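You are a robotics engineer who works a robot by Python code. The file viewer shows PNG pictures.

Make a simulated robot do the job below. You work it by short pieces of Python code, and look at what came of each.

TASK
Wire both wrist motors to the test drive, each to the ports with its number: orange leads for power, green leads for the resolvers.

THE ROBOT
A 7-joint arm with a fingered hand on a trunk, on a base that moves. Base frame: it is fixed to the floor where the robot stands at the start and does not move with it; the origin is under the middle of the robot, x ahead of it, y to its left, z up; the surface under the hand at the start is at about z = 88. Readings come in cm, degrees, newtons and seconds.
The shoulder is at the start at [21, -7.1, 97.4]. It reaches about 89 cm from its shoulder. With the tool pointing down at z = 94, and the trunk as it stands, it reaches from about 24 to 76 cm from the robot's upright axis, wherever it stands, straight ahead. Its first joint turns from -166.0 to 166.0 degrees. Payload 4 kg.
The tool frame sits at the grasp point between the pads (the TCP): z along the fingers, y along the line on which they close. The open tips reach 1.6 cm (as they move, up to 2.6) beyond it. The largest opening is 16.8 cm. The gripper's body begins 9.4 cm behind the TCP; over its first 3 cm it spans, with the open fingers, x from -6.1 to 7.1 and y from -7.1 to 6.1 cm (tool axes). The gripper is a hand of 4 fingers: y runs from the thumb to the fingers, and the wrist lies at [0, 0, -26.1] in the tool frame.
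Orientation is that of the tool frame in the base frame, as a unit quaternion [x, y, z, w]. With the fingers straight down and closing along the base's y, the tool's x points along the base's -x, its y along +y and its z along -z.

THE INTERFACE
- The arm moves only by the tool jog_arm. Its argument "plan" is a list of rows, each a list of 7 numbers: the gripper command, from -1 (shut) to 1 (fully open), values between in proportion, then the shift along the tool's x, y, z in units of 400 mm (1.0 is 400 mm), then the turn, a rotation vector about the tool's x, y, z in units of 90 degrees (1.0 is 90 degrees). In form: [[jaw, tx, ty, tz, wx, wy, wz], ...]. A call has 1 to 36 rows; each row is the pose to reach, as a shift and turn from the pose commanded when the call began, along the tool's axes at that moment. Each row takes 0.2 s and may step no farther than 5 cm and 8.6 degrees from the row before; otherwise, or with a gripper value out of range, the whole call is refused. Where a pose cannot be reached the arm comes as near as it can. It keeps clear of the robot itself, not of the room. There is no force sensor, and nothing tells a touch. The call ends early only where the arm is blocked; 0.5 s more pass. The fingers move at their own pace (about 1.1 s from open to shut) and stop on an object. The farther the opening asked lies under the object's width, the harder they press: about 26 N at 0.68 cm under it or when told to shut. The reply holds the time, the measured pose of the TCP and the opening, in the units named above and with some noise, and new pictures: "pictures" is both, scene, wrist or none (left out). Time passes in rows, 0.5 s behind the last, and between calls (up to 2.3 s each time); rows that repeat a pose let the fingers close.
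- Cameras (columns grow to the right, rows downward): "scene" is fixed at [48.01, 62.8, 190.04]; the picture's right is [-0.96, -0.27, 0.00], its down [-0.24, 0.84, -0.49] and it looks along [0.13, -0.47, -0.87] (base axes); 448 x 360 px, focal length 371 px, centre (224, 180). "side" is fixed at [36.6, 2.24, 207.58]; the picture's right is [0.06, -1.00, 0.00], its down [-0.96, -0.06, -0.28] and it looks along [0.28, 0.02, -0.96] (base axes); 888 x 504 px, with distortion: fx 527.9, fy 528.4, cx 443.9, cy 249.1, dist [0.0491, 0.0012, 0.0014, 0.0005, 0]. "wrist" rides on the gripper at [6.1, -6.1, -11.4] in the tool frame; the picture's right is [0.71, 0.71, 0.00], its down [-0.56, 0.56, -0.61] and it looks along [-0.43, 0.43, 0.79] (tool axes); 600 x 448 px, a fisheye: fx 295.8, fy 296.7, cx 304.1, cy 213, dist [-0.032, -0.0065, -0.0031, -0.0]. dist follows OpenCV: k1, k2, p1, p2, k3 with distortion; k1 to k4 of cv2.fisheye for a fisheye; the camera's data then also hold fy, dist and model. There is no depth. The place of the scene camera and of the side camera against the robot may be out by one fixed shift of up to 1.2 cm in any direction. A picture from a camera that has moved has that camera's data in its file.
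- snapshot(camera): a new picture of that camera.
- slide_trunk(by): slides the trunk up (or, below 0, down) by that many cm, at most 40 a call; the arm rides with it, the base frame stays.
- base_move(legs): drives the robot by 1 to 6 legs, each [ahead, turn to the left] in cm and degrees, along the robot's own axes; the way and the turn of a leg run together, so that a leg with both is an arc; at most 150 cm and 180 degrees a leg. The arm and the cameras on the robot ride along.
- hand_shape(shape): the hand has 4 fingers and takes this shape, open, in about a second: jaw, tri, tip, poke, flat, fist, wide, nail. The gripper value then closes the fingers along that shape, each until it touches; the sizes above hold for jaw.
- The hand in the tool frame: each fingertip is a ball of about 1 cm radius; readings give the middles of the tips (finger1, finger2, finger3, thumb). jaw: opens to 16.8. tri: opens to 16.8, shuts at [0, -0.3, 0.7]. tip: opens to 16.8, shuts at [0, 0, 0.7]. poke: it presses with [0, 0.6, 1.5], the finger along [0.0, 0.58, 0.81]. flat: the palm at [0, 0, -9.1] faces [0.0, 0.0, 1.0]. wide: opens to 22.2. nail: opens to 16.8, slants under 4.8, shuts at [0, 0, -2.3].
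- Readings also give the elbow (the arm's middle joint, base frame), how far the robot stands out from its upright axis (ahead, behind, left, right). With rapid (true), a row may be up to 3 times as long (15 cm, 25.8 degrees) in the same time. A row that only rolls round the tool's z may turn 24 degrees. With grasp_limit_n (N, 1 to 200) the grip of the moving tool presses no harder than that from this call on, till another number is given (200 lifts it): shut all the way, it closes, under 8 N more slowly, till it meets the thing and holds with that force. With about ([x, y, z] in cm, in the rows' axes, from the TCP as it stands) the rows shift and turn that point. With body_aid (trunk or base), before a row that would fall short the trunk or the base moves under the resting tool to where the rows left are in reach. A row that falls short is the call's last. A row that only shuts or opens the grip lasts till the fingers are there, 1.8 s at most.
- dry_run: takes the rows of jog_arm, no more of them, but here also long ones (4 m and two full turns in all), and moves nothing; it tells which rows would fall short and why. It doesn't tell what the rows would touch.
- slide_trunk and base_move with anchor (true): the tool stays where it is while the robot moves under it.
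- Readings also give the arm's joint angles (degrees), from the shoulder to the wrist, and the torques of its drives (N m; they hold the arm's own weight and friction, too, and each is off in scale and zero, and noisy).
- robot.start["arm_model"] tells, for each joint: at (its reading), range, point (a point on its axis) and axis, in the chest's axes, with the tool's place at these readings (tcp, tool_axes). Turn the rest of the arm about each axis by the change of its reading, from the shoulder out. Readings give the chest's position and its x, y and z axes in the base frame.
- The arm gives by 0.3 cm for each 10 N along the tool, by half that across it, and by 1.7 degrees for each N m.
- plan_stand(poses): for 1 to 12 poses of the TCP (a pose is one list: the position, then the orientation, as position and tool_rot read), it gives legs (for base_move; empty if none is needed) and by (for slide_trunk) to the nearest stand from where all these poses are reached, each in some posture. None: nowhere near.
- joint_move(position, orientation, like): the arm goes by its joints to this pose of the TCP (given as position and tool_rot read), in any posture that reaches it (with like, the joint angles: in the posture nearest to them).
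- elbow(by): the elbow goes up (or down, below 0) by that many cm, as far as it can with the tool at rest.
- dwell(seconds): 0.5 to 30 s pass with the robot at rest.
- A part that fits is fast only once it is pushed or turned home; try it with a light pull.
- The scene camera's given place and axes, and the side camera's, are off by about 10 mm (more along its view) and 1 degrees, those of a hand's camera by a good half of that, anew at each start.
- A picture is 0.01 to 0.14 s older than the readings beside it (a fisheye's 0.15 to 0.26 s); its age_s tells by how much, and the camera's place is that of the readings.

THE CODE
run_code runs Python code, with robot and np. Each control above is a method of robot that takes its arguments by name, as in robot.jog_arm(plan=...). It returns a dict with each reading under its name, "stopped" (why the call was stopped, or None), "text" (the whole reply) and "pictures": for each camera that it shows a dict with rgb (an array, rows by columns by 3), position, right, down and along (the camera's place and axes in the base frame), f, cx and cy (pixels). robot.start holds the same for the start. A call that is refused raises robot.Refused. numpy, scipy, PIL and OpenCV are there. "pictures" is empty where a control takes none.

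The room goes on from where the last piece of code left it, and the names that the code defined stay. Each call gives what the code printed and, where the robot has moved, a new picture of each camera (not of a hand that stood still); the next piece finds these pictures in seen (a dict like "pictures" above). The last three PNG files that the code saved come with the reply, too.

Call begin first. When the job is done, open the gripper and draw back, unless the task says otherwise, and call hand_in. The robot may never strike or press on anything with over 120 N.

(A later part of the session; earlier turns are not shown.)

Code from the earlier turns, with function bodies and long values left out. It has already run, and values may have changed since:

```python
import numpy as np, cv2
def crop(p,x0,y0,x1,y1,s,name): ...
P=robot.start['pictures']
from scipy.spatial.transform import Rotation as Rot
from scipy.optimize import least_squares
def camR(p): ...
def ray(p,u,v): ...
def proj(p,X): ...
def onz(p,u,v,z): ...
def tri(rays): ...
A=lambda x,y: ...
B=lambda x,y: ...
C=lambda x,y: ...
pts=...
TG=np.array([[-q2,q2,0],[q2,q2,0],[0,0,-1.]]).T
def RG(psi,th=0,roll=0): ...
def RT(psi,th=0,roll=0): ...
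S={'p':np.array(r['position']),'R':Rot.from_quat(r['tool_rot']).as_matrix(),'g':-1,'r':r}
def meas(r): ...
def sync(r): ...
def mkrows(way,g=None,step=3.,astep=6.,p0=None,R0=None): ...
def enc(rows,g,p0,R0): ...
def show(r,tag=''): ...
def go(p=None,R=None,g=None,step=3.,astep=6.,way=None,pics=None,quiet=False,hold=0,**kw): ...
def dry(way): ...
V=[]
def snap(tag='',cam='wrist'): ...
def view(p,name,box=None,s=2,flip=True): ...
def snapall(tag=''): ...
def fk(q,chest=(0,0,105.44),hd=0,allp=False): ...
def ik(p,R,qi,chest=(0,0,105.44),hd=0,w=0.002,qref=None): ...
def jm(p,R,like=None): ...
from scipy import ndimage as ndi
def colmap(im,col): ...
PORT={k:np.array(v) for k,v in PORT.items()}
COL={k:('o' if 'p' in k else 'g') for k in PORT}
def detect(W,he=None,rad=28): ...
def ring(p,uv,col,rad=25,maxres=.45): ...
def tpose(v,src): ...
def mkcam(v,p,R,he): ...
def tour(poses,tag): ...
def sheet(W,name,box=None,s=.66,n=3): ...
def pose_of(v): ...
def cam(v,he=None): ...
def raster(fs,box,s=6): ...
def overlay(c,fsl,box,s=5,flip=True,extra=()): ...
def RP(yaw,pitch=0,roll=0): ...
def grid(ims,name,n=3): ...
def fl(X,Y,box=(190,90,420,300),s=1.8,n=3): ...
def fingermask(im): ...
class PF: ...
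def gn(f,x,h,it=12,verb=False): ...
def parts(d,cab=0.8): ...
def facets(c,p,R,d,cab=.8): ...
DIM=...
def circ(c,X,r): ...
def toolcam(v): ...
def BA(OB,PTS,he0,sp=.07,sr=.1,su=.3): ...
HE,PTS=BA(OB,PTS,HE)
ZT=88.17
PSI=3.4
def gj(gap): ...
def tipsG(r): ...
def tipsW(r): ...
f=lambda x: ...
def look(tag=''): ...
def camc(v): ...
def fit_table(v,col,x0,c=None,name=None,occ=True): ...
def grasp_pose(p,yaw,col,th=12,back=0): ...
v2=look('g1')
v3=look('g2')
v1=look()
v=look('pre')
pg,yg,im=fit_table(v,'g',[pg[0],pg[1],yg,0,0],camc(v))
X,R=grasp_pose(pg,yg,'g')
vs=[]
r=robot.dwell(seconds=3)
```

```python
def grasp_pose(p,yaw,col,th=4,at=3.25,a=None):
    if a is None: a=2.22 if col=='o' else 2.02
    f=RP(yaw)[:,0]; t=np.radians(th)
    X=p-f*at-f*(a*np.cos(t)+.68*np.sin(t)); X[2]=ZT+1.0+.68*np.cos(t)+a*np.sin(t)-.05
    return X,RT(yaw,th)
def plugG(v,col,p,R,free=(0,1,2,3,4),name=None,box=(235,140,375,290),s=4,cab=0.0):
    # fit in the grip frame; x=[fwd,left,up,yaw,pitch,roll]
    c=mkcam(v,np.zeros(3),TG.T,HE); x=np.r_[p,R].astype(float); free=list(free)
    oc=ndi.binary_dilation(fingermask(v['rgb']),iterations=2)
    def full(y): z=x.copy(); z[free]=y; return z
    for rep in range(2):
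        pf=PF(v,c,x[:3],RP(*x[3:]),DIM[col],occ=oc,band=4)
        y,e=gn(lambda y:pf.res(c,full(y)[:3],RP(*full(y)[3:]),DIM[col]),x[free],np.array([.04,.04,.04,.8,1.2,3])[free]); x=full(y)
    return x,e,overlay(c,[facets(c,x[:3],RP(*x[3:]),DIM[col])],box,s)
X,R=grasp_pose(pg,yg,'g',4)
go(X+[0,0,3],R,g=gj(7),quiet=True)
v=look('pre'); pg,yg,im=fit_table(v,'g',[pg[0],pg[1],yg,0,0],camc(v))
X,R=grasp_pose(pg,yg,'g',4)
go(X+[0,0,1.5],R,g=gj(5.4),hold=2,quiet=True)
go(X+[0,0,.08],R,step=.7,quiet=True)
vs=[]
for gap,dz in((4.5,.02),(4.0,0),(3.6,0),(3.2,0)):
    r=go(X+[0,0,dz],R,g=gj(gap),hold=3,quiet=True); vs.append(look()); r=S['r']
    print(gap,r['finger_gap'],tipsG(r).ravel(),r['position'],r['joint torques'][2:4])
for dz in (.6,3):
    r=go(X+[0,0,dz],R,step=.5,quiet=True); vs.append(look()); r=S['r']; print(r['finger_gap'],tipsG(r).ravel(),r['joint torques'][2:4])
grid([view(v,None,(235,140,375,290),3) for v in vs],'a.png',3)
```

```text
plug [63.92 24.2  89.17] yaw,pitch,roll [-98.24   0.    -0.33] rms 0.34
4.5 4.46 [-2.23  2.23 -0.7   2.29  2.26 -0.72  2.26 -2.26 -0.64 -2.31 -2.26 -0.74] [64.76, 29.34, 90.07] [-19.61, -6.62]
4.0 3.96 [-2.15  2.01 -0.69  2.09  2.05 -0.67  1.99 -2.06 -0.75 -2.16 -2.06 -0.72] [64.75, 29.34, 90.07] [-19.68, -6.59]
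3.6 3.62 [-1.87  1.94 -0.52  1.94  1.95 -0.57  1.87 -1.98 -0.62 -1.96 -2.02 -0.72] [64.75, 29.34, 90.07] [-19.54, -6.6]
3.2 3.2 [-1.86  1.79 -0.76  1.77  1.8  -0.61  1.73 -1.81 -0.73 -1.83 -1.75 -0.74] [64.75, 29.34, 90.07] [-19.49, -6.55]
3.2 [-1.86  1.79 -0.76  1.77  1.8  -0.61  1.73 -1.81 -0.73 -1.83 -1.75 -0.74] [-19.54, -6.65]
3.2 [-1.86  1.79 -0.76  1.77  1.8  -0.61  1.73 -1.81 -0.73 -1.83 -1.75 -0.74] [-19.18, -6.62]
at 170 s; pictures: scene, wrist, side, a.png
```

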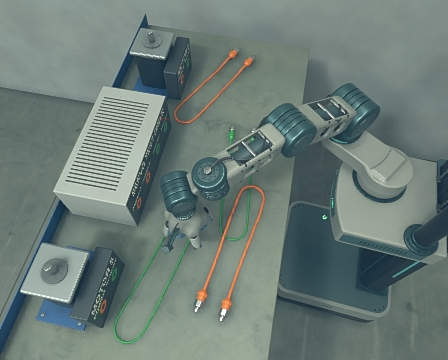

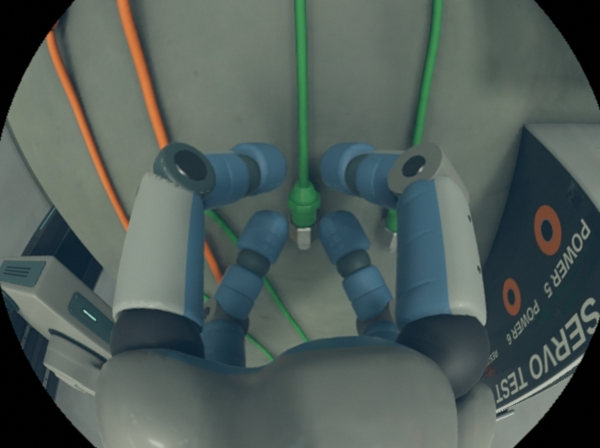

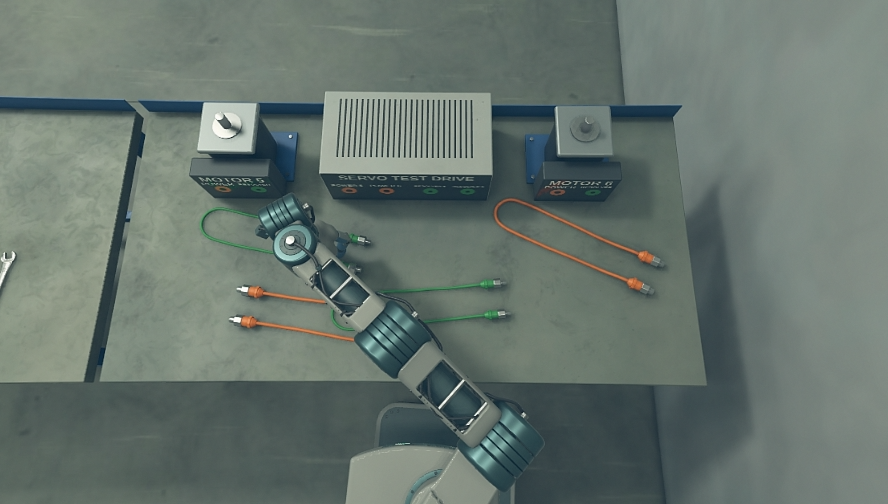

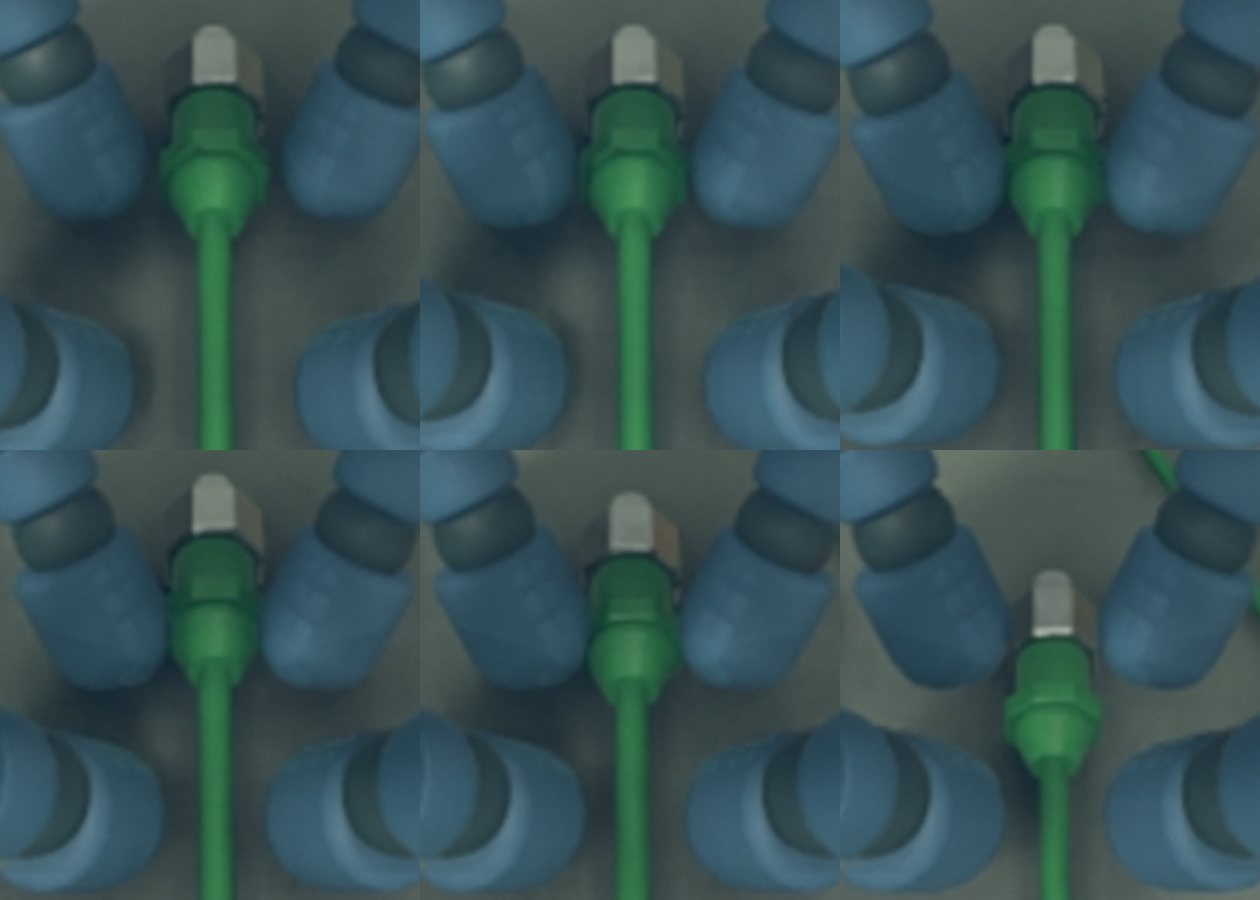

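```python
go(g=gj(7),hold=2,quiet=True)
v=look('pre'); pg,yg,im=fit_table(v,'g',[pg[0],pg[1],yg,0,0],camc(v))
X,R=grasp_pose(pg,yg,'g',4,at=3.0,a=1.7)
go(X+[0,0,1.5],R,g=gj(5.4),hold=2,quiet=True)
go(X+[0,0,.08],R,step=.7,quiet=True)
vs=[]
for gap,dz in((3.6,.02),(2.9,0),(2.5,0),(2.1,0)):
    r=go(X+[0,0,dz],R,g=gj(gap),hold=3,quiet=True); vs.append(look()); r=S['r']
    print(gap,r['finger_gap'],tipsG(r).ravel(),r['position'],r['joint torques'][2:4])
for dz in (.6,3):
    r=go(X+[0,0,dz],R,step=.5,quiet=True); vs.append(look()); r=S['r']; print(r['finger_gap'],tipsG(r).ravel(),r['joint torques'][2:4])
grid([view(v,None,(235,140,375,290),3) for v in vs],'a.png',3)
```

```text
plug [63.87 23.78 89.17] yaw,pitch,roll [-98.08   0.     0.52] rms 0.308
3.6 3.66 [-1.89  1.92 -0.56  1.99  2.03 -0.57  2.05 -2.02 -0.57 -1.93 -1.9  -0.72] [64.66, 28.37, 90.06] [-19.57, -6.49]
2.9 3.0 [-1.68  1.72 -0.67  1.7   1.71 -0.74  1.78 -1.74 -0.74 -1.74 -1.67 -0.62] [64.72, 28.45, 90.01] [-19.53, -6.68]
2.5 2.26 [-1.13  1.17 -0.47  1.44  1.51 -0.59  1.58 -1.57 -0.7  -1.27 -1.31 -0.57] [64.75, 28.45, 90.17] [-18.73, -6.26]
2.1 2.12 [-1.18  1.25 -0.56  1.48  1.57 -0.83  1.58 -1.57 -0.7  -1.32 -1.32 -0.59] [64.75, 28.44, 90.21] [-17.9, -5.4]
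2.23 [-1.44  1.39 -0.58  1.5   1.54 -0.76  1.46 -1.48 -0.7  -1.46 -1.45 -0.64] [-19.86, -6.77]
2.17 [-1.39  1.39 -0.7   1.54  1.56 -0.68  1.46 -1.48 -0.7  -1.46 -1.45 -0.64] [-19.36, -6.75]
at 188 s; pictures: scene, wrist, side, a.png
```

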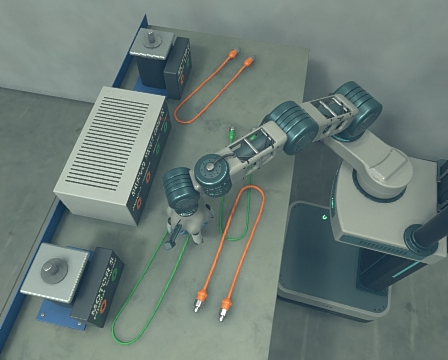

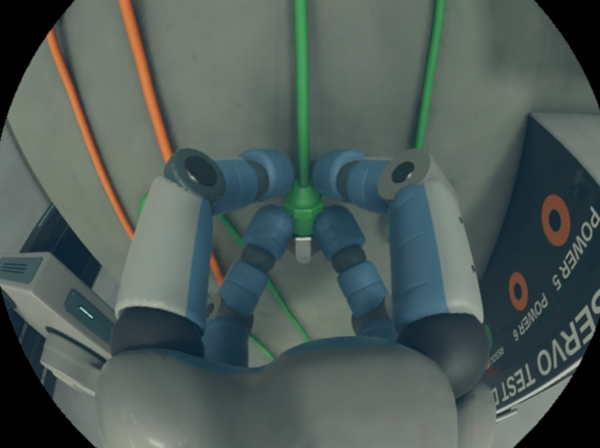

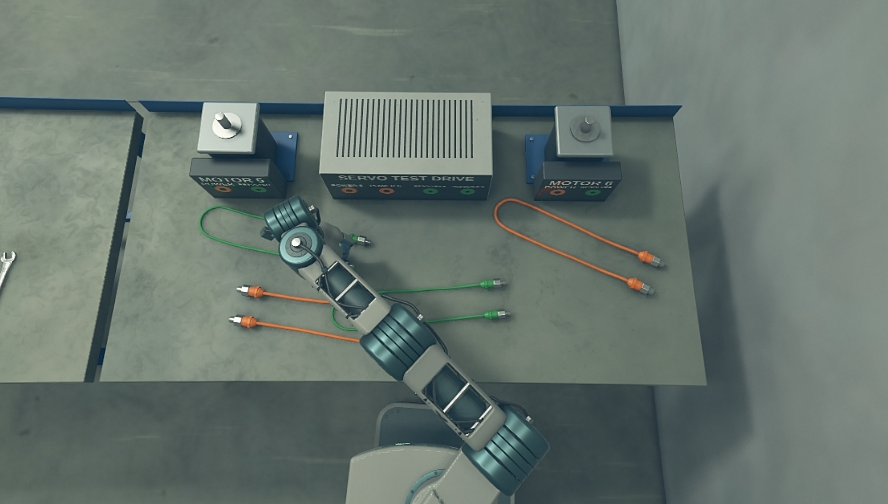

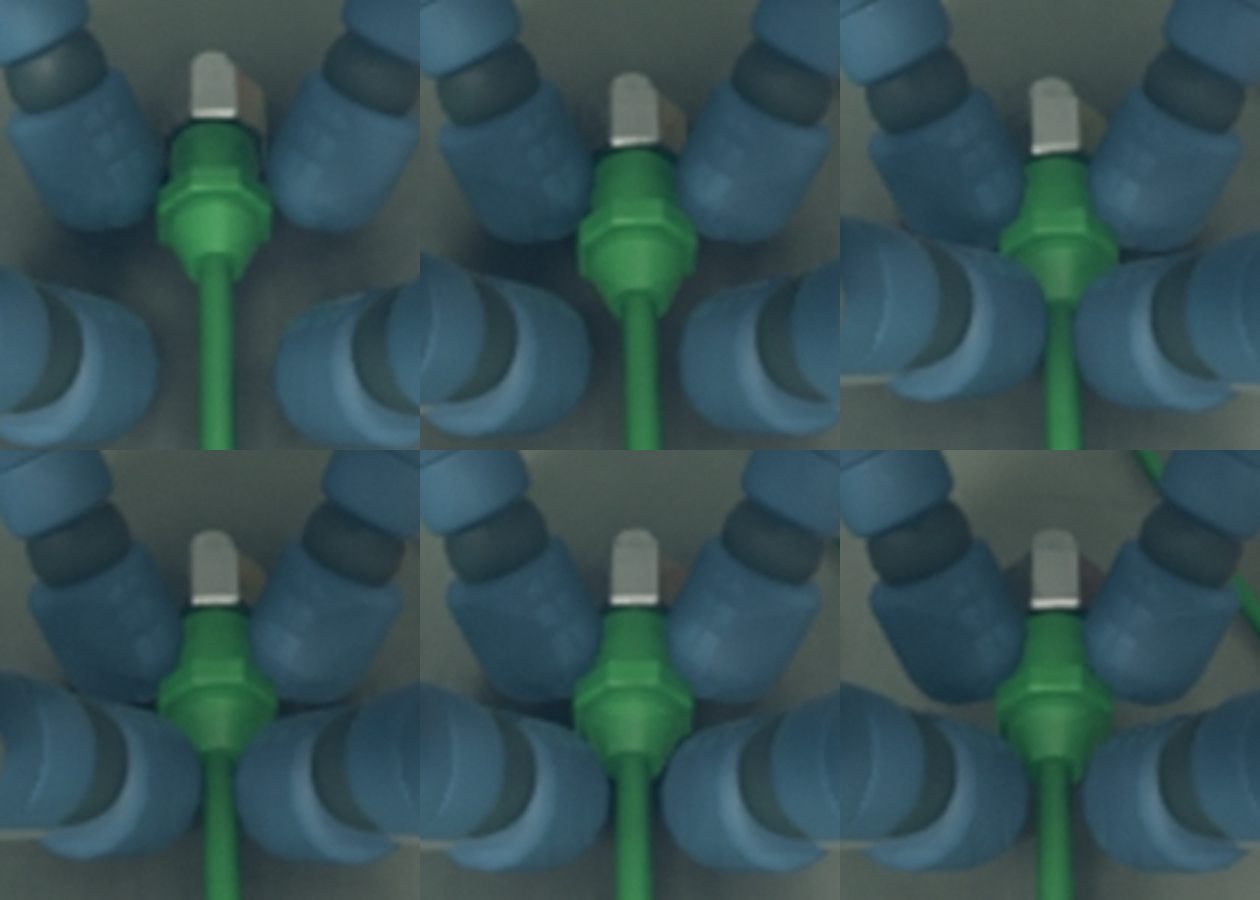

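```python
def pivot(th,psi=None,dp=(0,0,0),pt=(1.5,0,-.68)):
    G=S['R']@TG; e=Rot.from_matrix(G).as_euler('ZXY',degrees=True)
    G2=RG(e[0] if psi is None else psi,th); return S['p']+G@pt-G2@pt+np.array(dp),G2@TG.T
ims=[]
xg,e,im=plugG(vs[-1],'g',[3.8,0,-.9],[0,-4,0]); print(xg,e,'waist',xg[:3]+RP(*xg[3:])@[-2.25,0,0]); ims.append(im)
for th,dp in((4,(0,0,2.5)),(16,(0,0,0))):
    go(*pivot(th,dp=dp),step=1,astep=3,quiet=True); v=look()
    xg,e,im=plugG(v,'g',xg[:3],xg[3:]); print(xg,e,'waist',xg[:3]+RP(*xg[3:])@[-2.25,0,0],tipsG(S['r']).ravel()); ims.append(im)
grid(ims,'a.png')
```

```text
[ 4.21 -0.04 -1.65 -0.77 -3.56  0.  ] 0.38263453252270085 waist [ 1.96 -0.01 -1.51]
[ 4.21 -0.04 -1.66 -0.75 -3.63  0.  ] 0.3770369335509839 waist [ 1.96 -0.01 -1.51] [-1.42  1.38 -0.73  1.44  1.45 -0.66  1.46 -1.48 -0.7  -1.46 -1.45 -0.64]
[  3.72  -0.05  -1.56  -1.47 -13.68   0.  ] 0.4102535915595084 waist [ 1.53  0.01 -1.02] [-1.42  1.38 -0.73  1.44  1.45 -0.66  1.44 -1.43 -0.72 -1.46 -1.45 -0.64]
at 193 s; pictures: scene, wrist, side, a.png
```

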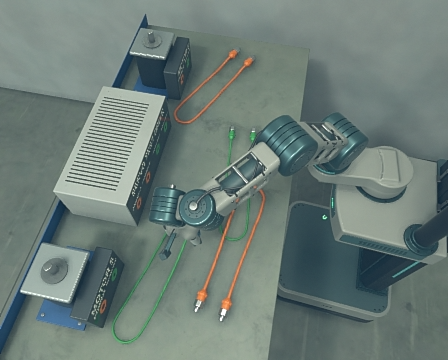

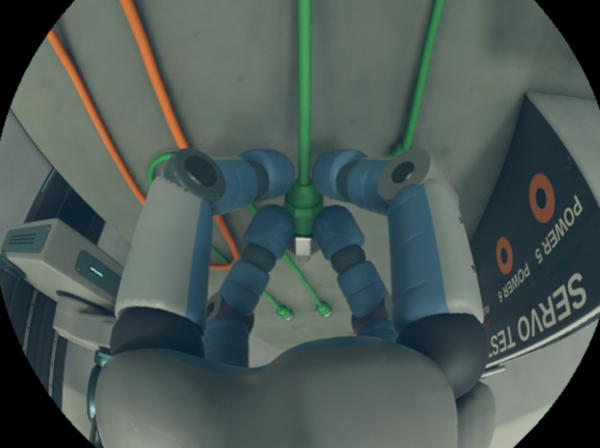

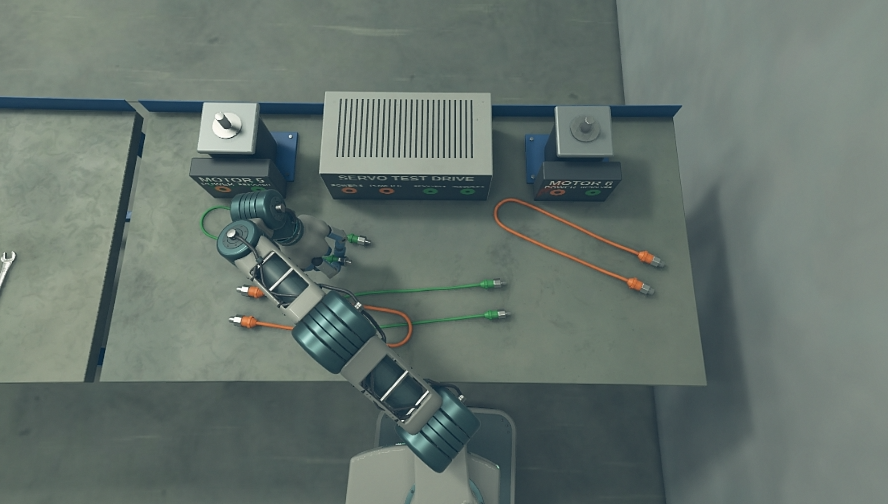

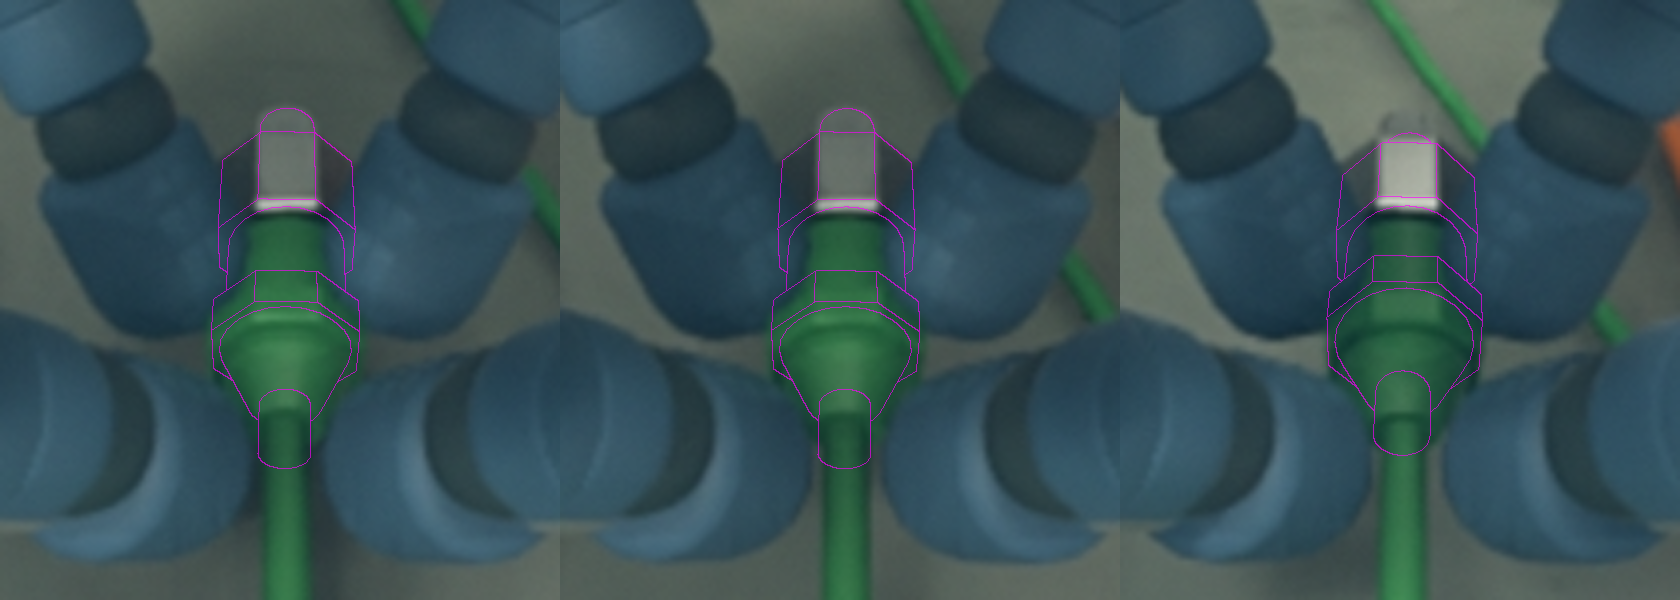

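```python
N=RP(PSI)[:,0]; Lf=RP(PSI)[:,1]; UP=np.array([0,0,1.])
def at_port(k,tipG,d,th,dy=0,dz=0,psi=None):
    G=RG(PSI if psi is None else psi,th); return PORT[k]-N*d+Lf*dy+UP*dz-G@np.array(tipG),G@TG.T
tipG=np.array([5.05,0,-1.15])
way=[([63,20,97],RT(-90,8)),([64,12,97],RT(-55,8)),([68,7.5,97],RT(-15,8)),at_port('dr5',tipG,4,6)]
print(dry(way)[:100])
go(way=way,step=2,astep=6)
v=look('p'); xg,e,im=plugG(v,'g',[3.75,0,-1.0],[0,-4,0]); print(xg,e,tipsG(S['r']).ravel())
grid([im,view(v,None,(235,140,375,290),4)],'a.png',2)
```

```text
every row is in reach
fingertips at the last pose, as now bent (base frame): [[71.6, 8.4, 94.0], [74
 t 197.4 p [73.02  6.91 94.87] psi,roll,th [3.23 0.09 5.69] err [ 0.03 -0.23  0.07] gap 2.18 q [41.3, -64.8, 35.0, 79.5, 3.9, 60.1, -28.2] chest 109.85 
[ 9.44 -0.74 -8.13 -9.49 -8.06  0.  ] 0.06234554309541918 [-1.42  1.38 -0.73  1.44  1.45 -0.66  1.39 -1.44 -0.63 -1.46 -1.45 -0.64]
at 198 s; pictures: scene, wrist, side, a.png
```

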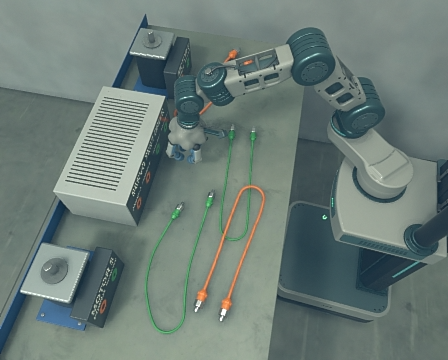

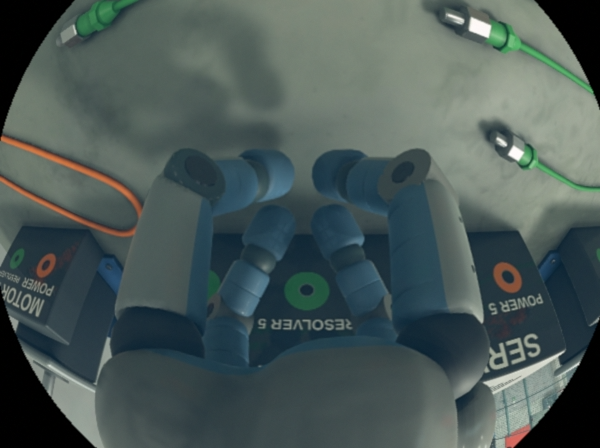

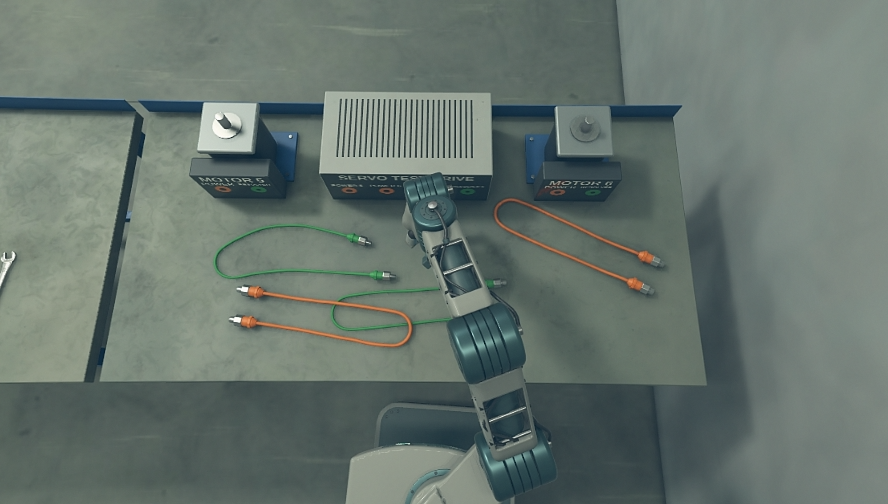

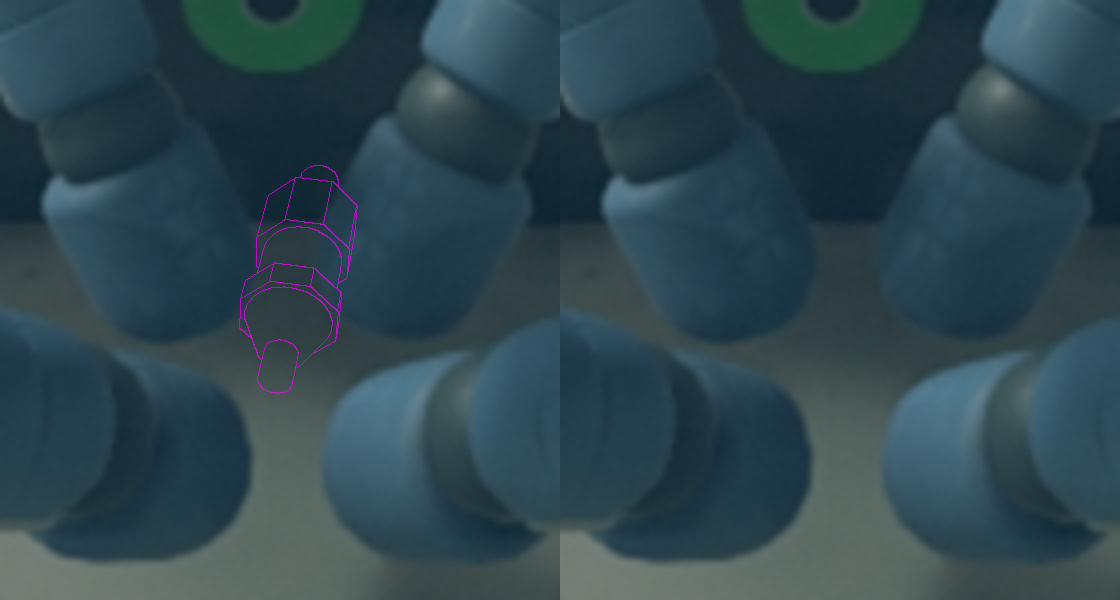

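```python
K3={'m5p':PORT['m5p'],'m5r':PORT['m5r'],'dp1':PORT['dp5'],'dp2':PORT['dp6'],'dr1':PORT['dr5'],'dr2':PORT['dr6'],'m6p':PORT['m6p'],'m6r':PORT['m6r'],
'oA1tip':PTS['o']+RP(84.3)@[3.28,0,0],'oA1back':PTS['o']+RP(84.3)@[-2.5,0,0],'gA2tip':PTS['g']+RP(-99.2)@[3.3,0,0],'gA2back':PTS['g']+RP(-99.2)@[-2.48,0,0]}
FC={}
def fixcam(p,x):
    c=dict(p); Rc=Rot.from_rotvec(x[3:]).as_matrix()@camR(p); c['position']=p['position']+x[:3]; c['right'],c['down'],c['along']=Rc.T; return c
ex=[k for k in pts if k not in K3 and k[0] in 'go']
def f(x):
    cs=[fixcam(P['side'],x[:6]),fixcam(P['scene'],x[6:12])]; o=[]
    for j,c in enumerate(cs):
        for k in K3: o+=list((proj(c,K3[k])-pts[k][j])/.5)
        for i,k in enumerate(ex): o+=list((proj(c,[x[12+2*i],x[13+2*i],89.39 if k[0]=='o' else 89.17])-pts[k][j])/.7)
    return np.r_[o,x[:3]/1.5,x[3:6]/.02,x[6:9]/1.5,x[9:12]/.02]
s=least_squares(f,np.r_[np.zeros(12)+1e-4,np.concatenate([onz(P['side'],*pts[k][0],89)[:2] for k in ex])],method='lm')
print(np.sqrt(np.mean(s.fun**2)),s.x[:3],np.degrees(s.x[3:6]),s.x[6:9],np.degrees(s.x[9:12]))
SIDE=fixcam(P['side'],s.x[:6]); SCENE=fixcam(P['scene'],s.x[6:12])
for i,k in enumerate(ex): print(k,s.x[12+2*i:14+2*i])
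def from_side(tip,back,col,c=None):
    c=SIDE if c is None else c; z=89.39 if col=='o' else 89.17
    a=onz(c,*tip,z); b=onz(c,*back,z); d=(a-b)/np.linalg.norm(a-b)
    return (a+b)/2+d*1.6,np.degrees(np.arctan2(d[1],d[0]))
print(from_side((396.5,276.5),(370,273.5),'g'))
v=V[-1]; c=cam(v); pg,yg=from_side((396.5,276.5),(370,273.5),'g')
print(onz(c,444,14,89.17),onz(c,520,45,89.17))
```

```text
0.4853893131079187 [-0.57 -0.05 -1.21] [-0.38 -0.18  0.26] [ 0.57  0.46 -0.84] [ 0.11  1.39 -0.72]
gA1tip [70.51 20.94]
gA1back [71.35 26.59]
oA2tip [50.72 49.73]
oA2back [50.29 43.76]
gB1tip [ 63.12 -10.92]
gB1back [62.12 -5.01]
gB2tip [ 56.15 -12.08]
gB2back [55.3  -6.32]
oB1tip [ 69.53 -46.53]
oB1back [ 71.84 -40.83]
oB2tip [ 63.12 -44.05]
oB2back [ 65.41 -38.15]
(array([62.82, 15.42, 89.17]), np.float64(-92.7607605626333))
[62.77 14.41 89.17] [62.85 20.55 89.17]
at 198 s; pictures: none, as the robot has not moved
```

```python
def hover(p,yaw,col,th=4,gap=7,h=3.0,via=True,name='a.png'):
    X,R=grasp_pose(p,yaw,col,th,at=2.35,a=1.55 if col=='g' else 1.75)
    way=[]
    if via: way=[(np.r_[S['p'][:2]-N[:2]*(2 if S['p'][0]>72 else 0),max(S['p'][2],99)],S['R']),(np.r_[X[:2],99],R)]
    way+=[(X+[0,0,h],R)]
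    t=dry(way)
    if not t.startswith('every'): print(t[:300]); raise RuntimeError('reach')
    go(way=way,g=gj(gap),quiet=True)
    v=look('pre'); c=camc(v)
    # coarse start from the colour blob
    best=None; z=ZT+(1.22 if col=='o' else 1.0); m=colmap(cv2.GaussianBlur(v['rgb'],(0,0),.8),col); m=np.clip(m/(60 if col=='o' else 28),0,1)
    d=DIM[col]; ins=np.array([[-2,0,.8],[-2.5,0,.8],[-3.2,.85*d[8],0],[-3.2,-.85*d[8],0],[-3.2,0,d[7]],[-4,0,.5],[-5,0,0],[-6,0,0],[-2.4,.75*d[7],0.2],[-2.4,-.75*d[7],0.2]])
    outs=np.array([[-.9,0,d[6]*.92],[-1.3,0,d[6]*.92],[-5.3,.9,0],[-5.3,-.9,0],[-3.2,d[8]+.35,0],[-3.2,-d[8]-.35,0],[-2.2,d[7]+.35,0],[-2.2,-d[7]-.35,0]])
    for dyaw in np.arange(-15,15.1,3):
        Rp=RP(yaw+dyaw); gx,gy=np.meshgrid(np.arange(-1.2,1.21,.1),np.arange(-1.2,1.21,.1)); O=np.c_[p[0]+gx.ravel(),p[1]+gy.ravel(),np.full(gx.size,z)]
        U=proj(c,(O[:,None]+(np.vstack([ins,outs])@Rp.T)[None]).reshape(-1,3)); val=ndi.map_coordinates(m,[U[:,1],U[:,0]],order=1).reshape(len(O),-1)
        sc=val[:,:len(ins)].sum(1)-val[:,len(ins):].sum(1); i=sc.argmax()
        if best is None or sc[i]>best[0]: best=(sc[i],O[i],yaw+dyaw)
    p,yaw,im=fit_table(v,col,[best[1][0],best[1][1],best[2],0,0],c,name)
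    return p,yaw
pg,yg=hover(pg,yg,'g')
```

```text
plug [62.7  15.88 89.17] yaw,pitch,roll [-91.09   0.     1.07] rms 0.332
at 204 s; pictures: scene, wrist, side, a.png
```

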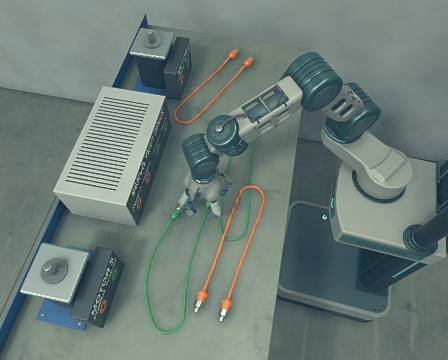

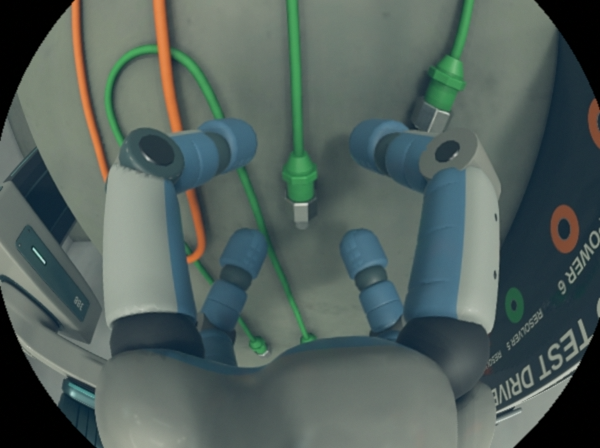

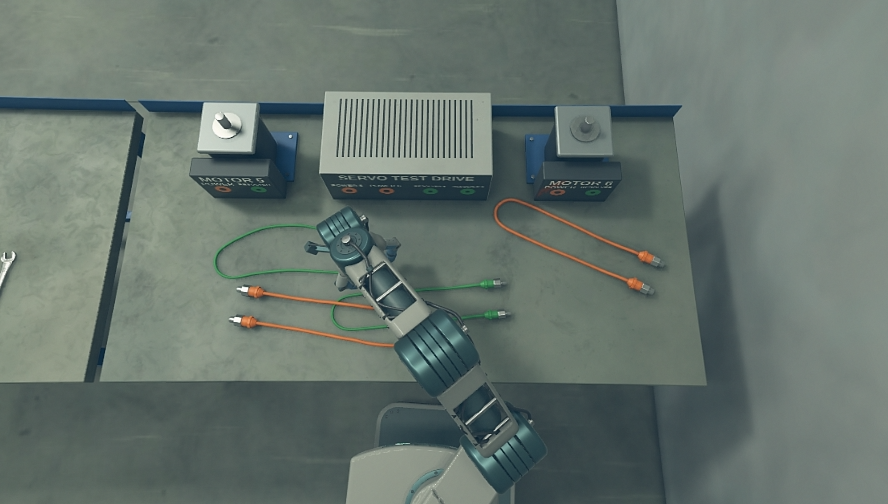

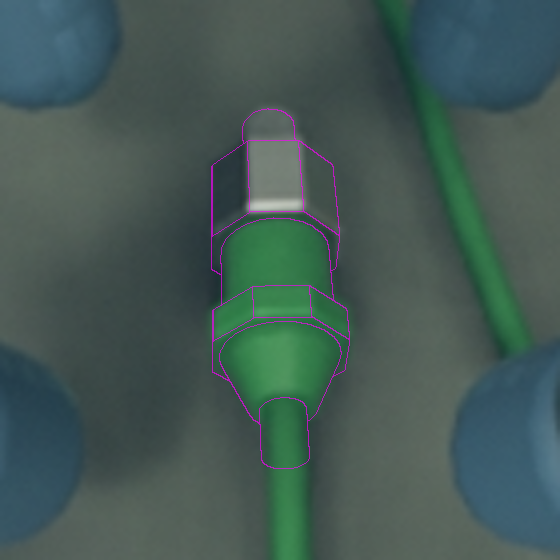

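```python
X,R=grasp_pose(pg,yg,'g',4,at=2.3,a=1.55)
go(X+[0,0,2.2],R,g=gj(4.4),hold=3,quiet=True)
go(X+[0,0,.1],R,step=.6,quiet=True)
vs=[]
for gap,dz in((3.2,.05),(0,.05)):
    r=go(X+[0,0,dz],R,g=gj(gap),hold=4,quiet=True); vs.append(look()); r=S['r']
    print(gap,r['finger_gap'],tipsG(r).ravel(),r['position'],r['joint torques'][2:4])
for dz in (.6,3):
    r=go(X+[0,0,dz],R,step=.5,quiet=True); vs.append(look()); r=S['r']; print(r['finger_gap'],tipsG(r).ravel(),r['joint torques'][2:4])
grid([view(v,None,(255,150,355,280),4) for v in vs],'a.png',4)
```

```text
3.2 3.19 [-1.78  1.77 -0.73  1.84  1.81 -0.71  1.75 -1.73 -0.78 -1.82 -1.79 -0.58] [62.73, 19.73, 90.03] [-15.74, -5.94]
0 1.56 [-0.95  1.03 -0.63  1.5   1.47 -0.65  1.49 -1.51 -0.58 -0.91 -0.95 -0.66] [62.74, 19.71, 90.04] [-15.96, -6.06]
1.56 [-0.95  1.03 -0.63  1.5   1.47 -0.65  1.49 -1.51 -0.58 -0.91 -0.95 -0.66] [-15.87, -6.08]
1.56 [-0.95  1.03 -0.63  1.5   1.47 -0.65  1.49 -1.51 -0.58 -0.91 -0.95 -0.66] [-15.63, -6.21]
at 215 s; pictures: scene, wrist, side, a.png
```

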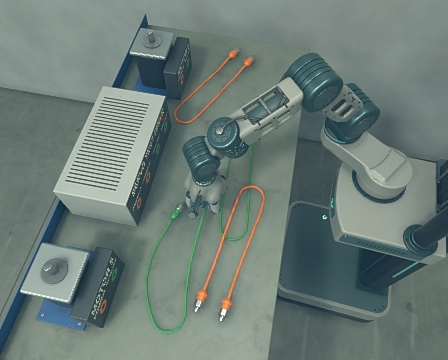

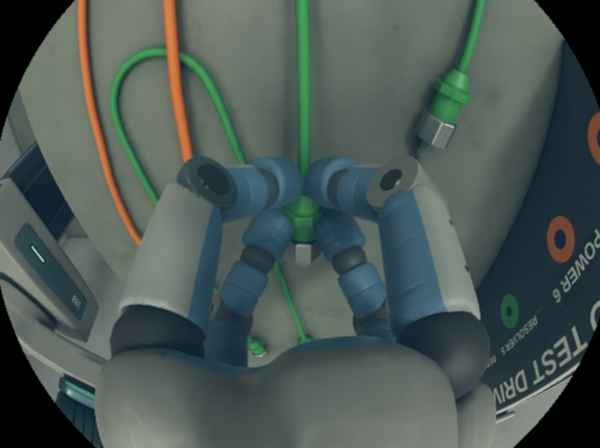

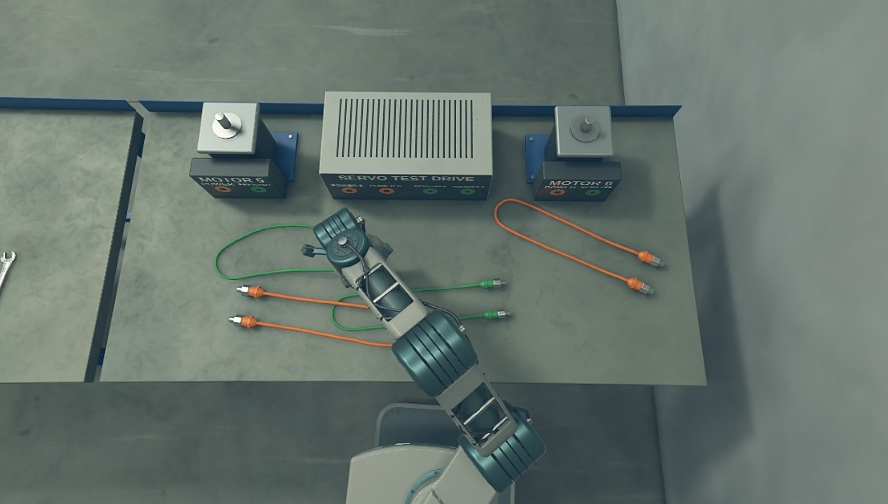

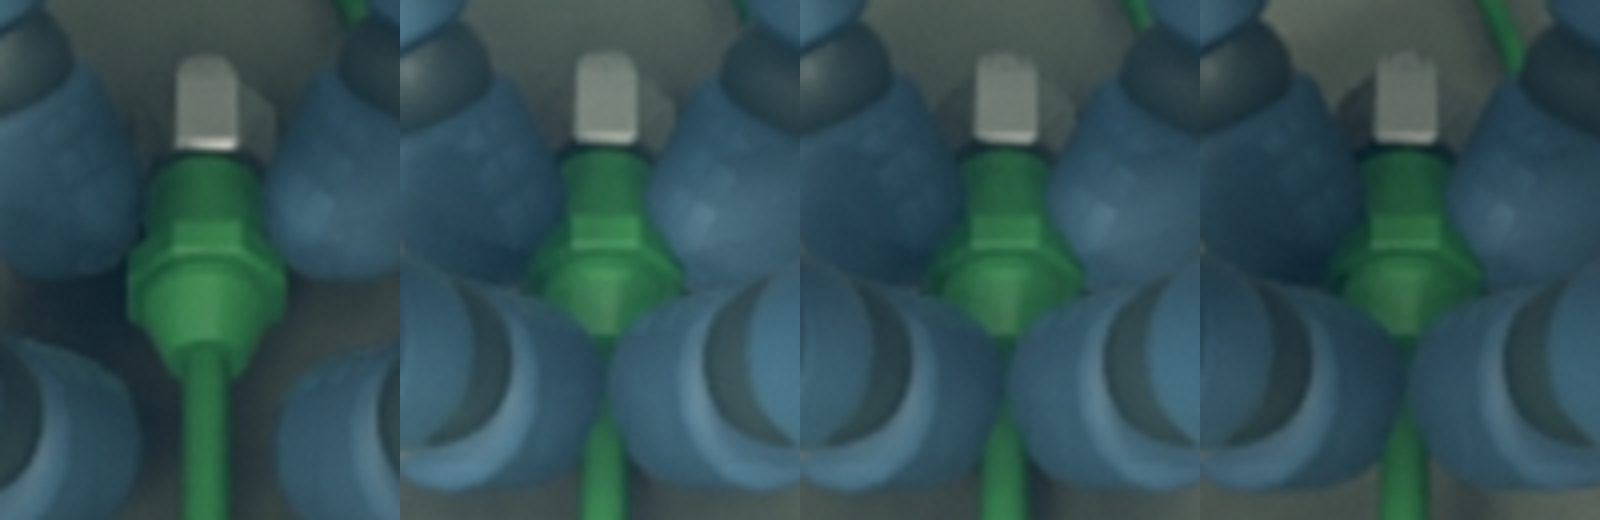

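```python
def Gcam(v): return mkcam(v,np.zeros(3),TG.T,HE)
def toplines(col):
    d=DIM[col]; fl_=d[6]*np.cos(np.pi/8); s=-np.cumsum(d[1:5])
    return np.array([[d[0],0,d[5]],[0,0,fl_],[s[0],0,fl_],[s[1],0,fl_],[s[2],0,fl_],[s[3],0,d[10]]])
def profile(v,u0,w=3):
    ys=np.arange(170,285,.25); return ys,np.array([np.mean([ndi.map_coordinates(v['rgb'][...,ch].astype(float),[ys,np.full_like(ys,u0+d)],order=3) for d in np.arange(-w,w+.1,1)],0) for ch in range(3)]).T
def edges(v,u0):
    ys,pr=profile(v,u0); L_=pr@[.3,.59,.11]; g=np.gradient(ndi.gaussian_filter1d(L_,2))*4
    pk=[i for i in range(1,len(g)-1) if abs(g[i])>1.8 and abs(g[i])>=abs(g[i-1]) and abs(g[i])>abs(g[i+1])]
    return [(float(ys[i]),round(float(g[i]),1)) for i in pk]
xg=np.array([3.82,0,-1.09,0,-4,0]); c=Gcam(vs[0])
print(proj(c,toplines('g')@RP(*xg[3:]).T+xg[:3]))
for v in vs: print(edges(v,303))
grid([overlay(Gcam(v),[facets(c,xg[:3],RP(*xg[3:]),DIM['g'])],(255,150,355,280),5) for v in (vs[0],vs[3])],'a.png',2)
```

```text
[[303.15 264.54]
 [302.89 258.72]
 [302.69 241.52]
 [302.48 223.15]
 [302.39 215.15]
 [302.38 194.28]]
[(191.5, -1.9), (194.5, 15.9), (211.0, -7.6), (213.5, -7.6), (216.0, 13.3), (218.25, -5.3), (224.0, -6.7), (239.75, -11.2), (242.25, 58.0), (245.0, -24.2), (260.0, -4.0), (265.5, -10.3)]
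[(173.0, -1.9), (193.25, 2.2), (195.75, 13.7), (203.0, 2.1), (209.25, 3.2), (212.25, -8.0), (215.0, -6.2), (217.5, 13.6), (219.75, -7.5), (225.25, -6.1), (241.25, -11.2), (243.75, 46.1), (246.75, -16.2), (262.0, -3.7), (266.25, -10.6)]
[(172.5, -2.0), (195.75, 12.3), (202.5, 1.9), (209.25, 3.0), (212.25, -7.9), (215.0, -7.2), (217.5, 12.9), (219.75, -7.5), (225.25, -5.1), (241.25, -9.7), (243.75, 43.0), (246.75, -15.2), (261.5, -3.9), (266.0, -7.9)]
[(195.75, 11.4), (201.75, 1.9), (209.0, 2.7), (212.25, -6.2), (215.0, -7.0), (217.25, 12.3), (219.75, -6.6), (225.5, -5.1), (241.25, -10.9), (243.75, 38.8), (246.75, -13.2), (261.25, -3.2), (266.25, -5.6)]
at 215 s; pictures: a.png
```

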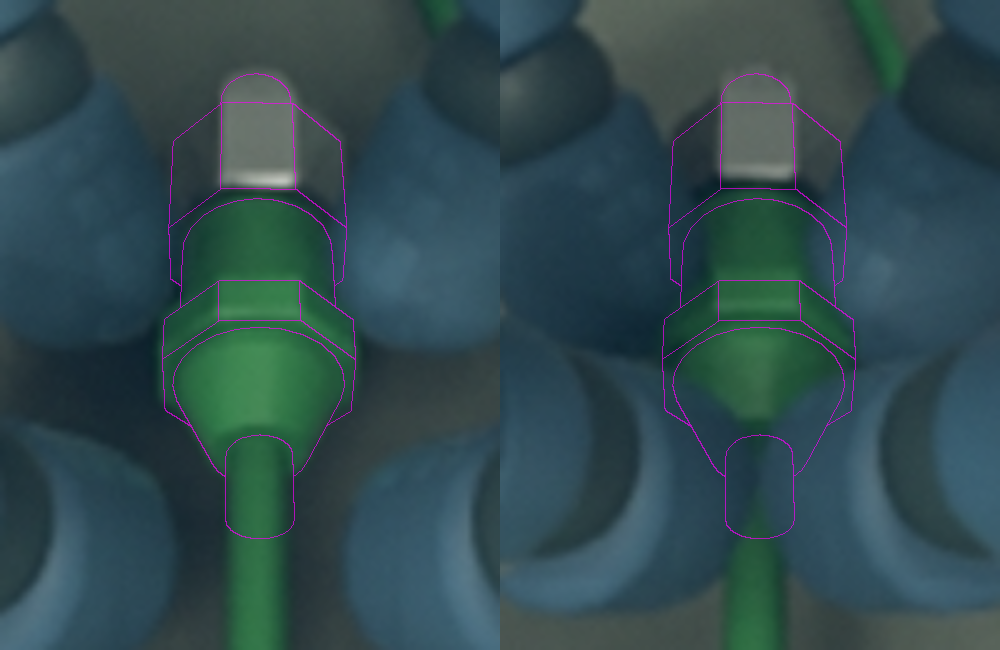

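```python
tipG=np.array([5.25,0,-1.17])
way=[([62.7,18,97],RT(-88,4)),([64,11.5,97],RT(-55,4)),([68,7.5,97],RT(-15,4)),at_port('dr5',tipG,3,5)]
go(way=way,step=1.5,astep=5)
v=look('p'); print(edges(v,303),tipsG(S['r']).ravel())
def portfix(v,k,c=None,rad=34):
    c=camc(v) if c is None else c
    b=ring(v,proj(c,PORT[k]),COL[k],rad)
    if b is None: return None
    o,d=ray(c,*b[1]); X=o+d*((PORT[k]-o)@N)/(d@N); return X
print(portfix(v,'dr5')-PORT['dr5'])
grid([overlay(Gcam(v),[],(245,160,365,330),5)],'a.png',1)
```

```text
t 219.7 p [73.89  7.08 94.94] psi,roll,th [3.38 0.   5.03] err [ 0.09 -0.11  0.05] gap 1.48 q [41.3, -64.4, 37.7, 75.2, 3.9, 62.5, -28.7] chest 110.11 
[(174.5, 2.1), (181.25, 2.6), (193.0, -5.7), (195.75, 13.2), (215.0, -16.3), (217.5, 8.1), (225.75, -5.7), (241.25, -4.3), (244.25, 9.4), (249.5, 2.7), (257.25, 2.4), (262.75, -3.1), (279.75, -7.8)] [-0.95  1.03 -0.63  1.5   1.47 -0.65  1.49 -1.51 -0.58 -0.91 -0.95 -0.66]
[-0.01  0.23  0.04]
at 221 s; pictures: scene, wrist, side, a.png
```

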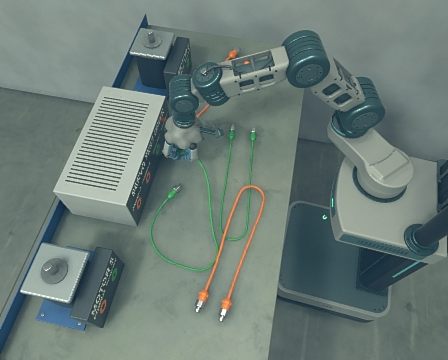

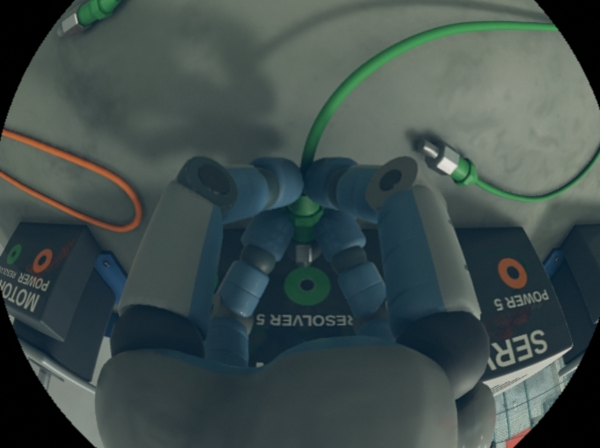

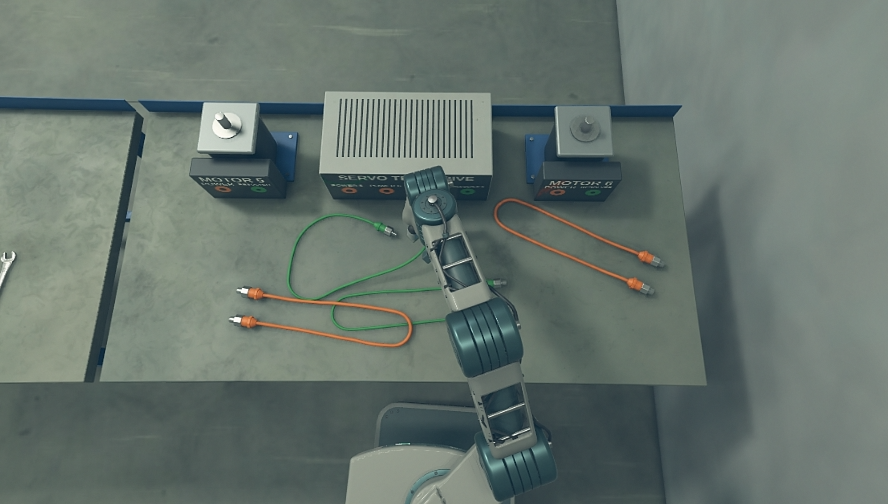

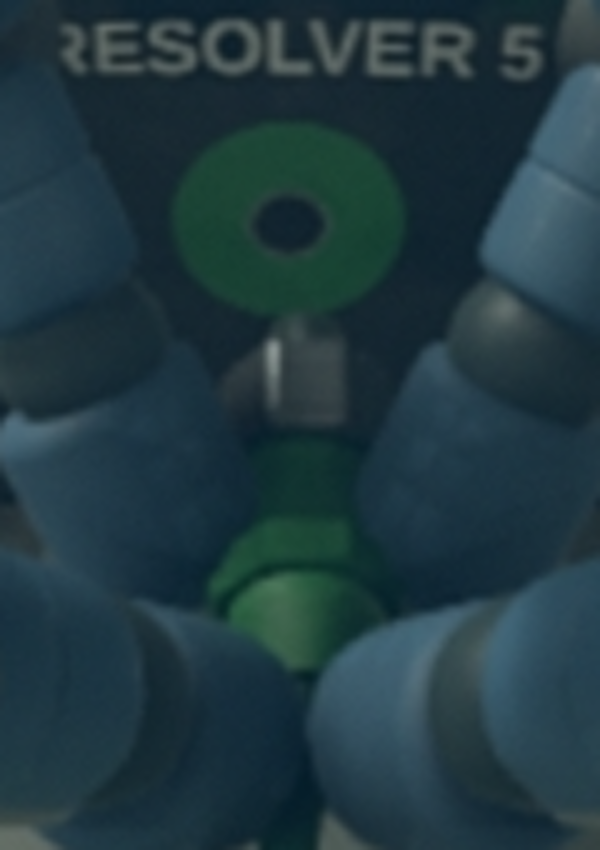

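```python
def rect(v,k,c,half=2.4,res=.03):
    g=np.arange(-half,half+1e-6,res); Y,Z=np.meshgrid(-g,-g)
    Xs=PORT[k]+Y[...,None]*Lf+Z[...,None]*UP; U=proj(c,Xs.reshape(-1,3)).reshape(*Y.shape,2).astype(np.float32)
    return cv2.remap(v['rgb'],U[...,0],U[...,1],cv2.INTER_CUBIC),g
def portfix(v,k,c=None,r0=None,amin=-90,verb=True):
    c=camc(v) if c is None else c; im,g=rect(v,k,c,3.0); res=g[1]-g[0]
    m=cv2.GaussianBlur(colmap(im,COL[k]).astype(np.float32),(0,0),1.5); cy=cz=0; rr=r0 or 1.7
    if r0 is None or True:
        yy,zz=np.meshgrid(-g,-g); best=None
        a=np.radians(np.arange(amin,180-amin,6))
        for dy in np.arange(-.9,.91,.1):
            for dz in np.arange(-.9,.91,.1):
                sm=lambda r_:ndi.map_coordinates(m,[(-(dz+r_*np.sin(a))-g[0])/res,(-(dy+r_*np.cos(a))-g[0])/res],order=1).mean()
                sc=sm(rr-.15)-sm(rr+.15)
                if best is None or sc>best[0]: best=(sc,dy,dz)
        cy,cz=best[1:]
    for it in range(2):
        E=[]
        for a in np.radians(np.arange(amin,180-amin,4)):
            t=np.arange(rr-.4,rr+.4,.01); pr=ndi.map_coordinates(m,[(-(cz+t*np.sin(a))-g[0])/res,(-(cy+t*np.cos(a))-g[0])/res],order=1)
            hi,lo=pr[:15].mean(),pr[-15:].mean()
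            if hi-lo<8: continue
            t_=t[0]+.01*np.clip((pr-lo)/(hi-lo),0,1).sum(); E.append([cy+t_*np.cos(a),cz+t_*np.sin(a),hi-lo])
        E=np.array(E); E=E[E[:,2]>.6*np.median(E[:,2])]
        s=least_squares(lambda x:np.hypot(E[:,0]-x[0],E[:,1]-x[1])-(r0 or x[2]),[cy,cz,rr],loss='cauchy',f_scale=.03); cy,cz=s.x[:2]; rr=r0 or s.x[2]
    if verb: print('port off (left,up)',round(cy,3),round(cz,3),'r',round(rr,3),'n',len(E),'res',round(np.median(np.abs(s.fun)),3))
    return np.array([cy,cz])
off=portfix(v,'dr5')
def force(r,r0):
    p,R,ps,axs=fk(r['joint angles'],np.array(r['chest position']),r['robot x, y, heading'][2],True)
    J=np.cross(axs,(p+R@TG@np.array([4,0,-1])-ps)/100); dt=np.array(r['joint torques'])-np.array(r0['joint torques'])
    w=np.array([1,1,1,1,1.5,1.5,1]); F=np.linalg.lstsq(J*w[:,None],dt*w,rcond=None)[0]
    return np.array([F@N,F@Lf,F[2]])
tipG=np.array([5.25,.1,-1.17]); ims=[]
for d in (1.0,.3):
    go(*at_port('dr5',tipG,d,5,*off),step=.7,quiet=True); v=look('p'); off=portfix(v,'dr5',amin=-20); print(edges(v,304))
    c=camc(v); G=S['R']@TG; t=np.linspace(0,2*np.pi,40)
    ims.append(overlay(c,[facets(c,S['p']+G@(tipG-RP(0,-4)@[1.3,0,0]),G@RP(0,-4),DIM['g'])] if d<.5 else [],(265,200,345,310),7))
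grid(ims,'a.png',2)
```

```text
port off (left,up) 0.239 -0.036 r 1.714 n 90 res 0.006
port off (left,up) 0.242 -0.058 r 1.701 n 47 res 0.012
[(181.25, 2.5), (193.0, -4.4), (195.75, 16.3), (202.25, 2.2), (215.0, -18.2), (217.5, 8.2), (225.25, -6.5), (241.0, -4.4), (244.25, 8.3), (246.75, -2.5), (249.5, 1.9), (262.25, -5.2), (267.5, -2.9), (274.25, 5.3)]
port off (left,up) 0.221 0.69 r 0.962 n 9 res 0.008
[(173.75, 1.8), (180.5, 2.1), (182.0, 2.0), (193.0, -4.6), (195.75, 17.5), (215.0, -19.8), (217.5, 9.9), (225.5, -8.4), (241.5, -4.2), (243.75, 6.8), (246.25, -2.1), (266.75, -2.3)]
at 224 s; pictures: scene, wrist, side, a.png
```

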